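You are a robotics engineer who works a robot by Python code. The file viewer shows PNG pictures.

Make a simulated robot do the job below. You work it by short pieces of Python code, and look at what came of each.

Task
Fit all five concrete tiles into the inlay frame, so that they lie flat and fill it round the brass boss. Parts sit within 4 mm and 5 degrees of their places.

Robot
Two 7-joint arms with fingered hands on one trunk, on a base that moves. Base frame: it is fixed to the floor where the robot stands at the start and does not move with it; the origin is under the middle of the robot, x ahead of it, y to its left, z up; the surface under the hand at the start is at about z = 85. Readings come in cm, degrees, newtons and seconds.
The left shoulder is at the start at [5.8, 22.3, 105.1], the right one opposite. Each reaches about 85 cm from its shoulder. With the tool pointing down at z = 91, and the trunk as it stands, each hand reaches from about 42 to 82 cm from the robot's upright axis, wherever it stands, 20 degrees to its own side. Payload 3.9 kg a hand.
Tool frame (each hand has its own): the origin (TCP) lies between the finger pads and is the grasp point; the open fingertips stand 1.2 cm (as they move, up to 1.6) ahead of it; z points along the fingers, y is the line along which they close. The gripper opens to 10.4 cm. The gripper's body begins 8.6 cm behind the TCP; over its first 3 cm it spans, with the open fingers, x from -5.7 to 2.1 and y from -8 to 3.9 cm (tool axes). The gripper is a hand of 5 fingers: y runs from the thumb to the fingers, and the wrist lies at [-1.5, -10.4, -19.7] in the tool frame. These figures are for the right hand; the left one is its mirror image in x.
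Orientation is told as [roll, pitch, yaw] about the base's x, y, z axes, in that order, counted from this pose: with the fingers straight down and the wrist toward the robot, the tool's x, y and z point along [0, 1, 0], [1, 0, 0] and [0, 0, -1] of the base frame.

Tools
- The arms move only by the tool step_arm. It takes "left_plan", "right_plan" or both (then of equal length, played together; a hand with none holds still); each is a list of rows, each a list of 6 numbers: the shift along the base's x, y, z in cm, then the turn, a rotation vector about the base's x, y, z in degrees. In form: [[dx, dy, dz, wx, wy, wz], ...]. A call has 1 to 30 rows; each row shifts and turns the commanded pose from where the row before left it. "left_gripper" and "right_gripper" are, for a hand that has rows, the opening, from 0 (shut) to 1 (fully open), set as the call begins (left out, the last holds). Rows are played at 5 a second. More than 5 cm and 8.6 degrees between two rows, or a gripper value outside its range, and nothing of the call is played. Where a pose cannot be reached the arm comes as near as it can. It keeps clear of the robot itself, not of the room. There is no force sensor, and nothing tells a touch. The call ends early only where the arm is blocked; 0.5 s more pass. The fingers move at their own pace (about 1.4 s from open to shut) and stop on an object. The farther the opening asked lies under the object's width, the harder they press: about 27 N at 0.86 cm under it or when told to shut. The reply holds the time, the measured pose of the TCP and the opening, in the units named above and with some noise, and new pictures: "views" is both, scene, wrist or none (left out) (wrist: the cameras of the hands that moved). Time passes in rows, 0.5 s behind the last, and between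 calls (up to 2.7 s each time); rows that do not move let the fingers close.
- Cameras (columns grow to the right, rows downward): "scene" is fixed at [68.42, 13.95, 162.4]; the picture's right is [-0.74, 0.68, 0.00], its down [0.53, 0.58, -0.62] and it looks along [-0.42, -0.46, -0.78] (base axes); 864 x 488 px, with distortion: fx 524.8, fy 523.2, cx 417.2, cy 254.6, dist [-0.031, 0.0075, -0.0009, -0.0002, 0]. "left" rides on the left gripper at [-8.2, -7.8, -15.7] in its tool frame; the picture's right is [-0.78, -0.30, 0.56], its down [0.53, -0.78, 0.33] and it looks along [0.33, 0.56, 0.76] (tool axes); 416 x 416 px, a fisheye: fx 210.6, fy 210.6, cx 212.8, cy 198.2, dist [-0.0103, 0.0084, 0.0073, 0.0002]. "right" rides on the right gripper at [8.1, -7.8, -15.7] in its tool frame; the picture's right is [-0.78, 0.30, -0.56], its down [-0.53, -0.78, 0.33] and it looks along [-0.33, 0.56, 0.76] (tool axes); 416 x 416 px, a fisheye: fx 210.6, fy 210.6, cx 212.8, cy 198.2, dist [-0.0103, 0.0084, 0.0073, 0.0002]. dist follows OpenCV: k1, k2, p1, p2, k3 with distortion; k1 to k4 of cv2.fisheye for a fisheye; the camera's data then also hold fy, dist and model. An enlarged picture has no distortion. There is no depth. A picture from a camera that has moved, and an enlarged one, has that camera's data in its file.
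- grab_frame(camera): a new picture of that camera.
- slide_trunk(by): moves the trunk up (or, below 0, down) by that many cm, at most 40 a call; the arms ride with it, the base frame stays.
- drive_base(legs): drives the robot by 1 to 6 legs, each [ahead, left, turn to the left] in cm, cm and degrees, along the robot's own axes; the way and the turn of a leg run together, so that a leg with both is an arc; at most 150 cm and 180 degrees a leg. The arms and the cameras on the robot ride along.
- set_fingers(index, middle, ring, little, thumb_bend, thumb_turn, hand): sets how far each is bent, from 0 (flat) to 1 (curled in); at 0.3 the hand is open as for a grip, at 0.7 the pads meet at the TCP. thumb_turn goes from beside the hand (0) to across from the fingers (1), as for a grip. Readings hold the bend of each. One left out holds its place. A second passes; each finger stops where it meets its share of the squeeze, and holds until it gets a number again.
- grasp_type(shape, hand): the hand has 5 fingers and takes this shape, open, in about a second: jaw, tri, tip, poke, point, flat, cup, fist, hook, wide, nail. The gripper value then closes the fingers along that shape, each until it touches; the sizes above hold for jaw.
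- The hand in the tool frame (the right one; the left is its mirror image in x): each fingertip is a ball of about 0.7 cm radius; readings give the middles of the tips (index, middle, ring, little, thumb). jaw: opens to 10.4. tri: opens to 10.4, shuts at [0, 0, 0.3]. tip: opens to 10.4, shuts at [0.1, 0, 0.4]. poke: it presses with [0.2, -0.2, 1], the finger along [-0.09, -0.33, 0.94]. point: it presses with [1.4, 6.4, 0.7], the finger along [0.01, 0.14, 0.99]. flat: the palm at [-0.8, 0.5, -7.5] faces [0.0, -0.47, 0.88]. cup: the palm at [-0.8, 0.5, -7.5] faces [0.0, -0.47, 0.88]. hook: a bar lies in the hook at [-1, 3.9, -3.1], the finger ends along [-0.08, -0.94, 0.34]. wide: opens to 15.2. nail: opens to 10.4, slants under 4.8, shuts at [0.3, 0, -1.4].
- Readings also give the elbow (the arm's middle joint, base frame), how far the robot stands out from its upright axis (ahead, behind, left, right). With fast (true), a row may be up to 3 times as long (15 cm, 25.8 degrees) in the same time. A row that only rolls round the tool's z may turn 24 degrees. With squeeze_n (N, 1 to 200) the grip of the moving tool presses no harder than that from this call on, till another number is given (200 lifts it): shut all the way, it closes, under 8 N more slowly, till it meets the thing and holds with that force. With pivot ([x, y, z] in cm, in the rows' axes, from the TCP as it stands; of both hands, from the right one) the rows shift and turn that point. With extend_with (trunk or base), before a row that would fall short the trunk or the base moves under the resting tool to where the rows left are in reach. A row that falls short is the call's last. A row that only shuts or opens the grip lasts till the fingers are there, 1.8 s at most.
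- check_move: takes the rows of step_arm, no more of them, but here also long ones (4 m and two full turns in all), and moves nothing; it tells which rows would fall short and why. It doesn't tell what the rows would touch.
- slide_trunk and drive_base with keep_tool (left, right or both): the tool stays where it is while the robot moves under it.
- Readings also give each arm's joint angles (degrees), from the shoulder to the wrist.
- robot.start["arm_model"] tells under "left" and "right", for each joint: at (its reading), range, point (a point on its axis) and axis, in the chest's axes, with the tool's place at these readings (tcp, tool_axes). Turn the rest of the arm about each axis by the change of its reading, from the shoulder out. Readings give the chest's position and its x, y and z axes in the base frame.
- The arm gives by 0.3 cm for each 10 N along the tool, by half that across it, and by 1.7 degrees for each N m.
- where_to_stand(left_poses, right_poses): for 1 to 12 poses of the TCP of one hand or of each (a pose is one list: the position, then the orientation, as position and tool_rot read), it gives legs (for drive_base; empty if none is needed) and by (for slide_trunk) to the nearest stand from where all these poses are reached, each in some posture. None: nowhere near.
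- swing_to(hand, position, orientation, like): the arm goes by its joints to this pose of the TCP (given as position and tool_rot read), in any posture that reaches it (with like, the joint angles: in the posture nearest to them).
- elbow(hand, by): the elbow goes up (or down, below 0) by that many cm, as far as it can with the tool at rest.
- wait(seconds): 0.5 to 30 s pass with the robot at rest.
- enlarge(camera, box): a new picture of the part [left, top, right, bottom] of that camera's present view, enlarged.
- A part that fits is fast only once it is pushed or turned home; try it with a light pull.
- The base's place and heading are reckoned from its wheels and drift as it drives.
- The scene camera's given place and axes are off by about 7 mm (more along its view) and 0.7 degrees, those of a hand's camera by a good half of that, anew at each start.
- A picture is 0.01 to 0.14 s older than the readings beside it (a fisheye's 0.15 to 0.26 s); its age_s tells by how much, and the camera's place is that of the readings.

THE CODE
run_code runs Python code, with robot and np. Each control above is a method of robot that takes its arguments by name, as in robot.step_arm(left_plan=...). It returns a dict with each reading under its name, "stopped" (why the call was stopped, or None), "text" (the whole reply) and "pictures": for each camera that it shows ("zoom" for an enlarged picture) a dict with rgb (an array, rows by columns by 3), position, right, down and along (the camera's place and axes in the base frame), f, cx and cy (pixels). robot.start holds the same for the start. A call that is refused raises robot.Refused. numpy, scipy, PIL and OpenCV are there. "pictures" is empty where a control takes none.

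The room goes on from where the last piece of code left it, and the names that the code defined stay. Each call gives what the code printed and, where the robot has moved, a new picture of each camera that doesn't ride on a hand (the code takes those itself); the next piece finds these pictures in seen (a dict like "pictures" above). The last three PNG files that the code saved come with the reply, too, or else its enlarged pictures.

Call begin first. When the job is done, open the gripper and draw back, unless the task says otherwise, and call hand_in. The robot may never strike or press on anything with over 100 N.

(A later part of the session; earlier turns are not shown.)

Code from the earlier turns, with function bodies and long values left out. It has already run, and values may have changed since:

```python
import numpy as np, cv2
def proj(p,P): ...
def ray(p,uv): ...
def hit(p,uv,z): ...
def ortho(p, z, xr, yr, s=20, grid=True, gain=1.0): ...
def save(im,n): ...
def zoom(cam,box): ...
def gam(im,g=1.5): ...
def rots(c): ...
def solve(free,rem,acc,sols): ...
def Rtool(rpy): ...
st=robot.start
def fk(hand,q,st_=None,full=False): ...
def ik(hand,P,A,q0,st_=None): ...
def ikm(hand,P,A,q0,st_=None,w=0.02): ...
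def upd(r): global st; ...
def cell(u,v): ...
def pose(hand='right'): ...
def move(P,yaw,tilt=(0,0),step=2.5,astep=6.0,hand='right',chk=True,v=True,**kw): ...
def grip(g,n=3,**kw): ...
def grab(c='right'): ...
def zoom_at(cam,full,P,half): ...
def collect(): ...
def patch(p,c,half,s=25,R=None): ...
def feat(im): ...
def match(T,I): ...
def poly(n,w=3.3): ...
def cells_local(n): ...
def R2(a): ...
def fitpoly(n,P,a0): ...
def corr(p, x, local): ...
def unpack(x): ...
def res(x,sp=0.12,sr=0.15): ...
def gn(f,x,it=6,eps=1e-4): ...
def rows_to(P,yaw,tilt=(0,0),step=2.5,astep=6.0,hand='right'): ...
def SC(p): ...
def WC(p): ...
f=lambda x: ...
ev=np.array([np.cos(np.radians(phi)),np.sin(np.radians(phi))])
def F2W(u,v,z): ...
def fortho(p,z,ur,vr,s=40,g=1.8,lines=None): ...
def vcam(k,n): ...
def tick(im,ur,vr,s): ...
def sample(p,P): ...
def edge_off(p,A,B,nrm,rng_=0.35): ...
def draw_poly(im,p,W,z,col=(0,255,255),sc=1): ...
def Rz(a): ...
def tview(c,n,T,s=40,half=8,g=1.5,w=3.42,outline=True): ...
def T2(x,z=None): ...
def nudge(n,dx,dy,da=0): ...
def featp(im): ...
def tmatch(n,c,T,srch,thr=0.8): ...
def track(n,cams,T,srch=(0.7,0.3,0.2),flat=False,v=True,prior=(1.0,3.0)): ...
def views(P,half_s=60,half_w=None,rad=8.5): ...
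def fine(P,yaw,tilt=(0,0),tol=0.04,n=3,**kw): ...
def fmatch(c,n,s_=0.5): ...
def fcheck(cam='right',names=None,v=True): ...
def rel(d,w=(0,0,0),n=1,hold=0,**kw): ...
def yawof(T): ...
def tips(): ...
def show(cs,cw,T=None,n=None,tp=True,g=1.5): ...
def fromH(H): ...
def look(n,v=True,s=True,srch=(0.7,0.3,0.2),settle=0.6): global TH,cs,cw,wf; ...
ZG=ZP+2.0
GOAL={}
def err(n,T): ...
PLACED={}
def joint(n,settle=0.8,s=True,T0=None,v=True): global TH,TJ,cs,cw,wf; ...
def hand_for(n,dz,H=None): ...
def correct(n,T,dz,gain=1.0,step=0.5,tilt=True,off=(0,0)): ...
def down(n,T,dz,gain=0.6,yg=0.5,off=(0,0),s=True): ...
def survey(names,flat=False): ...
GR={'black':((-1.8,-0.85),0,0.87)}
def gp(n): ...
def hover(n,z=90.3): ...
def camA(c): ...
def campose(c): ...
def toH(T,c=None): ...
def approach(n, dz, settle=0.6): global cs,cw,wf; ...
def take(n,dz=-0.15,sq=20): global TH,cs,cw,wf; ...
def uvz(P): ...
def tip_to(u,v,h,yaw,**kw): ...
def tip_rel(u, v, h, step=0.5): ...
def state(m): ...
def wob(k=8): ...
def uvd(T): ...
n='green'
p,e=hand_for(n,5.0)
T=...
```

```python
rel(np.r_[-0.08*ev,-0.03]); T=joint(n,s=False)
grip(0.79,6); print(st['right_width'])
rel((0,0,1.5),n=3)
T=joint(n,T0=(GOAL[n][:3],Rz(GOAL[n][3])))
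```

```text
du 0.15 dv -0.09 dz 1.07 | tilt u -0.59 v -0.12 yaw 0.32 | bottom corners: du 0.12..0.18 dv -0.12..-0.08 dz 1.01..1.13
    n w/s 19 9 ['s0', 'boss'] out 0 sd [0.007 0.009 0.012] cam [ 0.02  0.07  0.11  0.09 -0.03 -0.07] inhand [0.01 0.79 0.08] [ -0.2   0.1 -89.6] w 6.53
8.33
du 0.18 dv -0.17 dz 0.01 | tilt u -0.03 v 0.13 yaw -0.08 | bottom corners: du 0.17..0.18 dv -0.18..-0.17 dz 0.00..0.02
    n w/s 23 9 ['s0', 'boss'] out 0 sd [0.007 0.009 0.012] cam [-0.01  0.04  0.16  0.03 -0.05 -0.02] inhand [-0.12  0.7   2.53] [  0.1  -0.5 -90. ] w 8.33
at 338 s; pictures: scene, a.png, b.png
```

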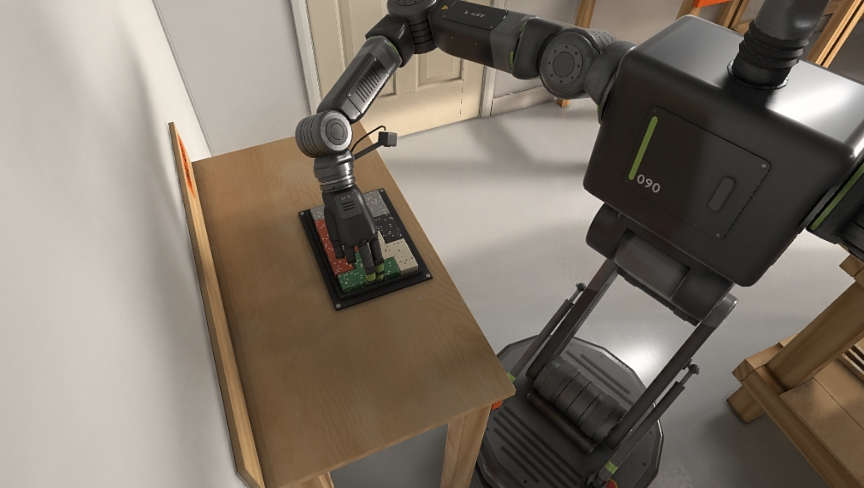

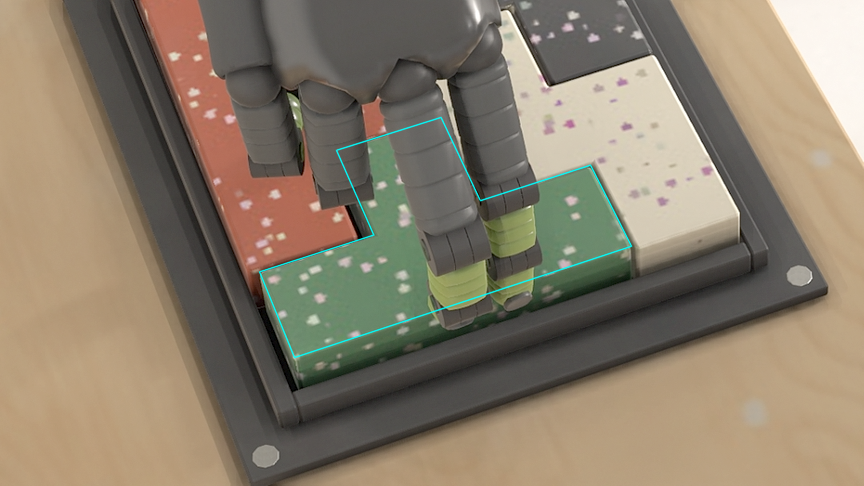

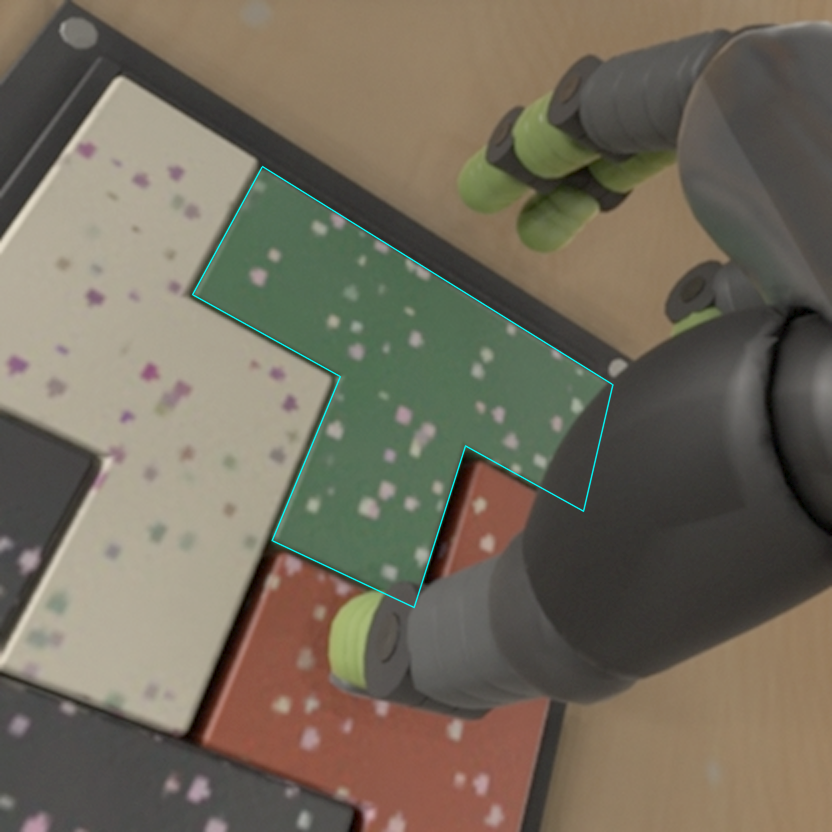

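```python
PLACED[n]=T
rel((0,0,7),n=4)
move([37,-53,100],0,step=2,astep=5,right_gripper=1.0)
upd(robot.wait(seconds=1))
survey(['grey','black','red','white','green']); fcheck('scene')
for m in ['grey','black','red','white','green']:
    print(m,end=': '); joint(m,settle=0.5,s=False,T0=PLACED[m])
c=SC(zoom('scene',[290,175,440,320])); im=fortho(c,ZG+0.02,(-14,14),(-10,10),s=36,g=1.4)
save(im,'a.png'); save(gam(c['rgb'],1.4),'b.png')
wf=WC(grab('right')); cwz=WC(zoom_at('right',wf,F2W(0,0,ZG),110)); save(fortho(cwz,ZG+0.02,(-14,14),(-10,10),s=36,g=1.4),'c.png')
```

```text
at [36.81, -53.48, 99.98] [-0.2, -0.3, 0.4] w 9.64 q [13.4, 118.5, -40.1, 106.7, 117.5, -22.2, -7.0]
grey du -0.02 dv -0.05 dz 0.02 | tilt u 0.00 v 0.00 yaw -0.32 | bottom corners: du -0.06..0.02 dv -0.06..-0.03 dz 0.02..0.02
black du -0.03 dv -0.03 dz 0.02 | tilt u 0.00 v 0.00 yaw -0.23 | bottom corners: du -0.05..-0.01 dv -0.06..-0.01 dz 0.02..0.02
red du 0.08 dv 0.07 dz 0.02 | tilt u -0.00 v 0.00 yaw -0.30 | bottom corners: du 0.06..0.10 dv 0.03..0.11 dz 0.02..0.02
white du 0.05 dv -0.10 dz 0.02 | tilt u 0.00 v 0.00 yaw 0.19 | bottom corners: du 0.04..0.06 dv -0.12..-0.09 dz 0.02..0.02
green du 0.17 dv -0.17 dz 0.02 | tilt u 0.00 v 0.00 yaw -0.11 | bottom corners: du 0.16..0.18 dv -0.18..-0.17 dz 0.02..0.02
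scene {'s0': [0.01, 0.03], 's1': [0.01, 0.04], 's2': [0.0, 0.02], 's3': [-0.01, 0.01], 'boss': [0.01, 0.02]}
grey: du -0.02 dv -0.05 dz 0.02 | tilt u 0.12 v -0.05 yaw -0.23 | bottom corners: du -0.04..0.01 dv -0.05..-0.02 dz 0.00..0.04
    n w/s 31 31 ['s1', 's2', 's3', 'boss'] out 0 sd [0.005 0.007 0.01 ] cam [ 0.02  0.04 -0.02  0.05 -0.11 -0.01] inhand [ 4.17 -9.39 12.29] [-1.000e-01 -2.000e-01 -1.106e+02] w 9.64
black: du -0.02 dv -0.04 dz 0.01 | tilt u 0.11 v 0.02 yaw -0.19 | bottom corners: du -0.04..-0.00 dv -0.05..-0.02 dz -0.00..0.02
    n w/s 28 28 ['s1', 's2', 's3', 'boss'] out 1 sd [0.006 0.007 0.01 ] cam [ 0.04  0.02 -0.03  0.09 -0.08 -0.  ] inhand [10.76 -8.48 12.28] [ 0.3 -0.1 69.4] w 9.64
red: du 0.10 dv 0.07 dz 0.00 | tilt u 0.09 v 0.04 yaw -0.26 | bottom corners: du 0.08..0.11 dv 0.04..0.10 dz -0.00..0.01
    n w/s 30 30 ['s1', 's2', 's3', 'boss'] out 0 sd [0.004 0.006 0.009] cam [ 0.01  0.07 -0.04  0.   -0.14  0.  ] inhand [10.11 -0.91 12.3 ] [ -0.4  -0.4 159.4] w 9.64
white: du 0.07 dv -0.11 dz -0.01 | tilt u 0.07 v 0.03 yaw 0.21 | bottom corners: du 0.06..0.08 dv -0.13..-0.09 dz -0.02..-0.01
    n w/s 23 24 ['s1', 's2', 's3', 'boss'] out 0 sd [0.006 0.006 0.01 ] cam [ 0.01  0.02 -0.03  0.09 -0.12  0.  ] inhand [17.83 -7.07 12.28] [  -0.6    0.  -110.2] w 9.64
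green: du 0.18 dv -0.17 dz 0.01 | tilt u 0.15 v 0.03 yaw -0.05 | bottom corners: du 0.18..0.19 dv -0.17..-0.17 dz -0.01..0.02
    n w/s 25 25 ['s1', 's2', 's3', 'boss'] out 0 sd [0.005 0.005 0.009] cam [ 0.02  0.04 -0.03  0.04 -0.11 -0.  ] inhand [18.39 -1.17 12.28] [  0.4   0.1 -20.5] w 9.64
at 366 s; pictures: scene, a.png, b.png, c.png
```

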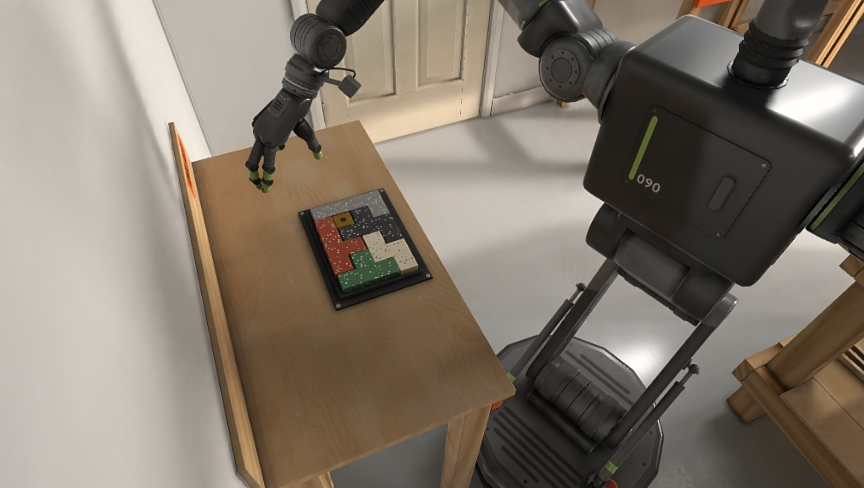

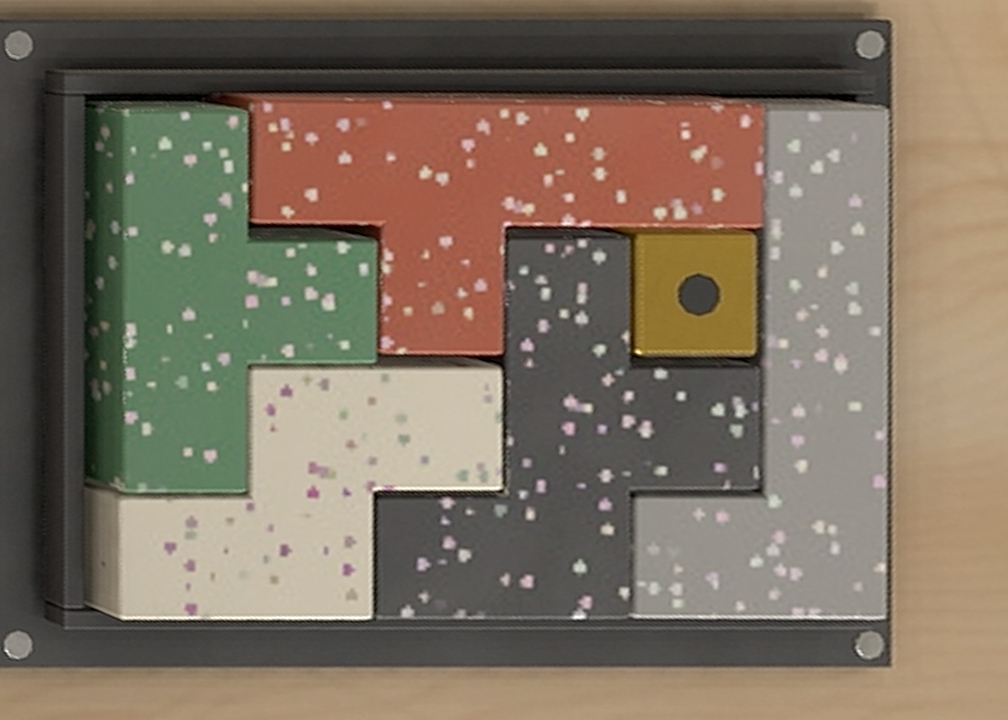

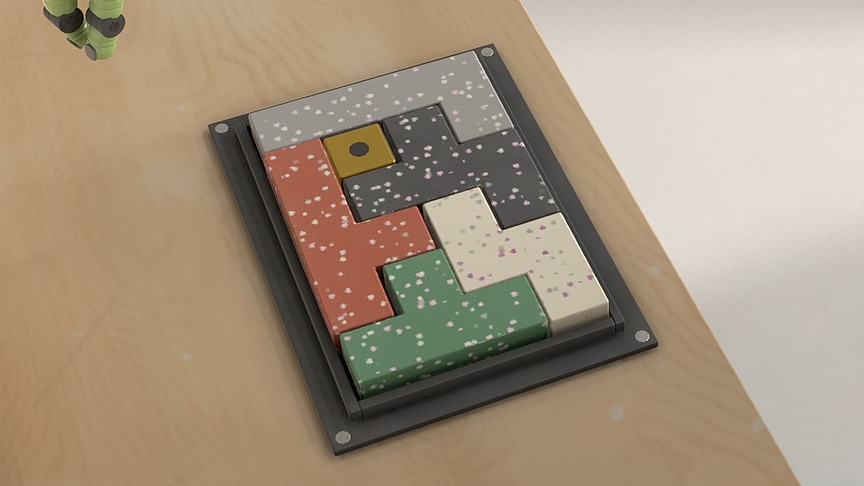

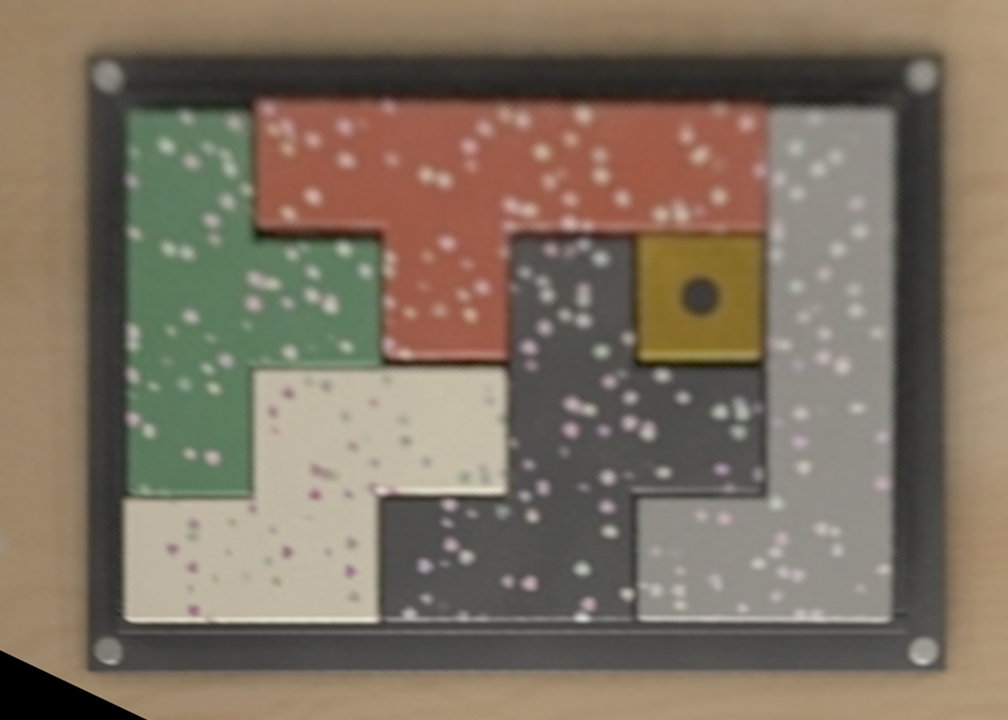

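```python
move([36,-54,112],0,step=2)
upd(robot.wait(seconds=3))
survey(['grey','black','red','white','green']); fcheck('scene')
c=SC(zoom('scene',[290,175,440,320])); save(gam(c['rgb'],1.4),'a.png')
```

```text
at [35.87, -53.81, 112.1] [0.1, 0.1, 0.0] w 9.64 q [23.9, 125.3, -33.3, 102.9, 127.6, -41.5, -11.1]
grey du -0.02 dv -0.05 dz 0.02 | tilt u 0.00 v 0.00 yaw -0.32 | bottom corners: du -0.06..0.02 dv -0.06..-0.02 dz 0.02..0.02
black du -0.03 dv -0.03 dz 0.02 | tilt u 0.00 v 0.00 yaw -0.23 | bottom corners: du -0.05..-0.01 dv -0.06..-0.01 dz 0.02..0.02
red du 0.09 dv 0.07 dz 0.02 | tilt u 0.00 v 0.00 yaw -0.30 | bottom corners: du 0.07..0.10 dv 0.03..0.10 dz 0.02..0.02
white du 0.05 dv -0.10 dz 0.02 | tilt u 0.00 v 0.00 yaw 0.19 | bottom corners: du 0.04..0.06 dv -0.12..-0.09 dz 0.02..0.02
green du 0.17 dv -0.17 dz 0.02 | tilt u 0.00 v 0.00 yaw -0.11 | bottom corners: du 0.16..0.18 dv -0.18..-0.17 dz 0.02..0.02
scene {'s0': [0.01, 0.03], 's1': [0.01, 0.04], 's2': [0.0, 0.02], 's3': [-0.01, 0.01], 'boss': [0.01, 0.02]}
at 378 s; pictures: scene, a.png
```

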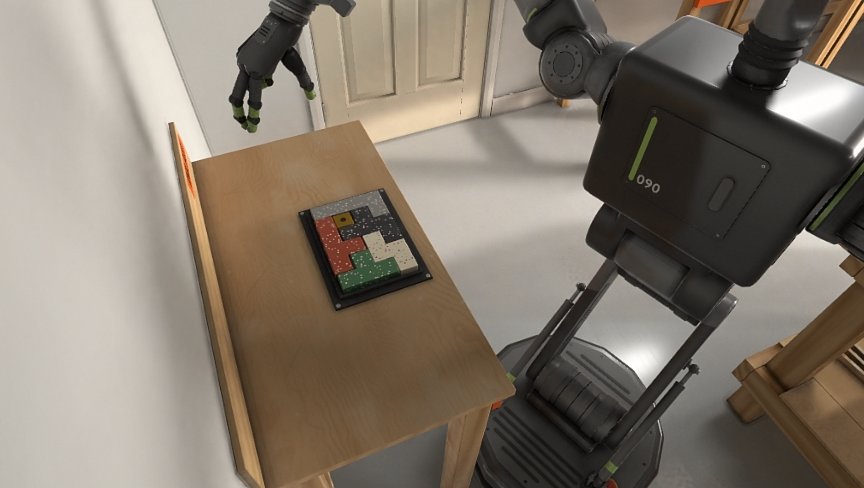

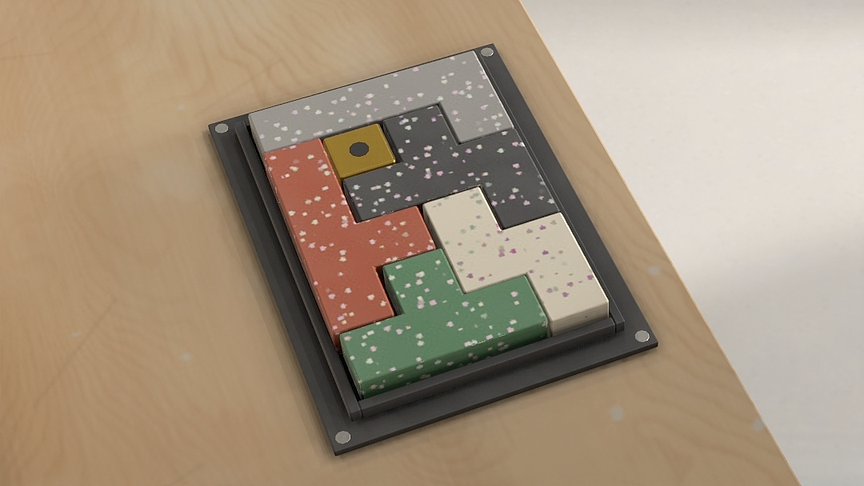

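Request:
hand_in()

```text
Handed in.
```

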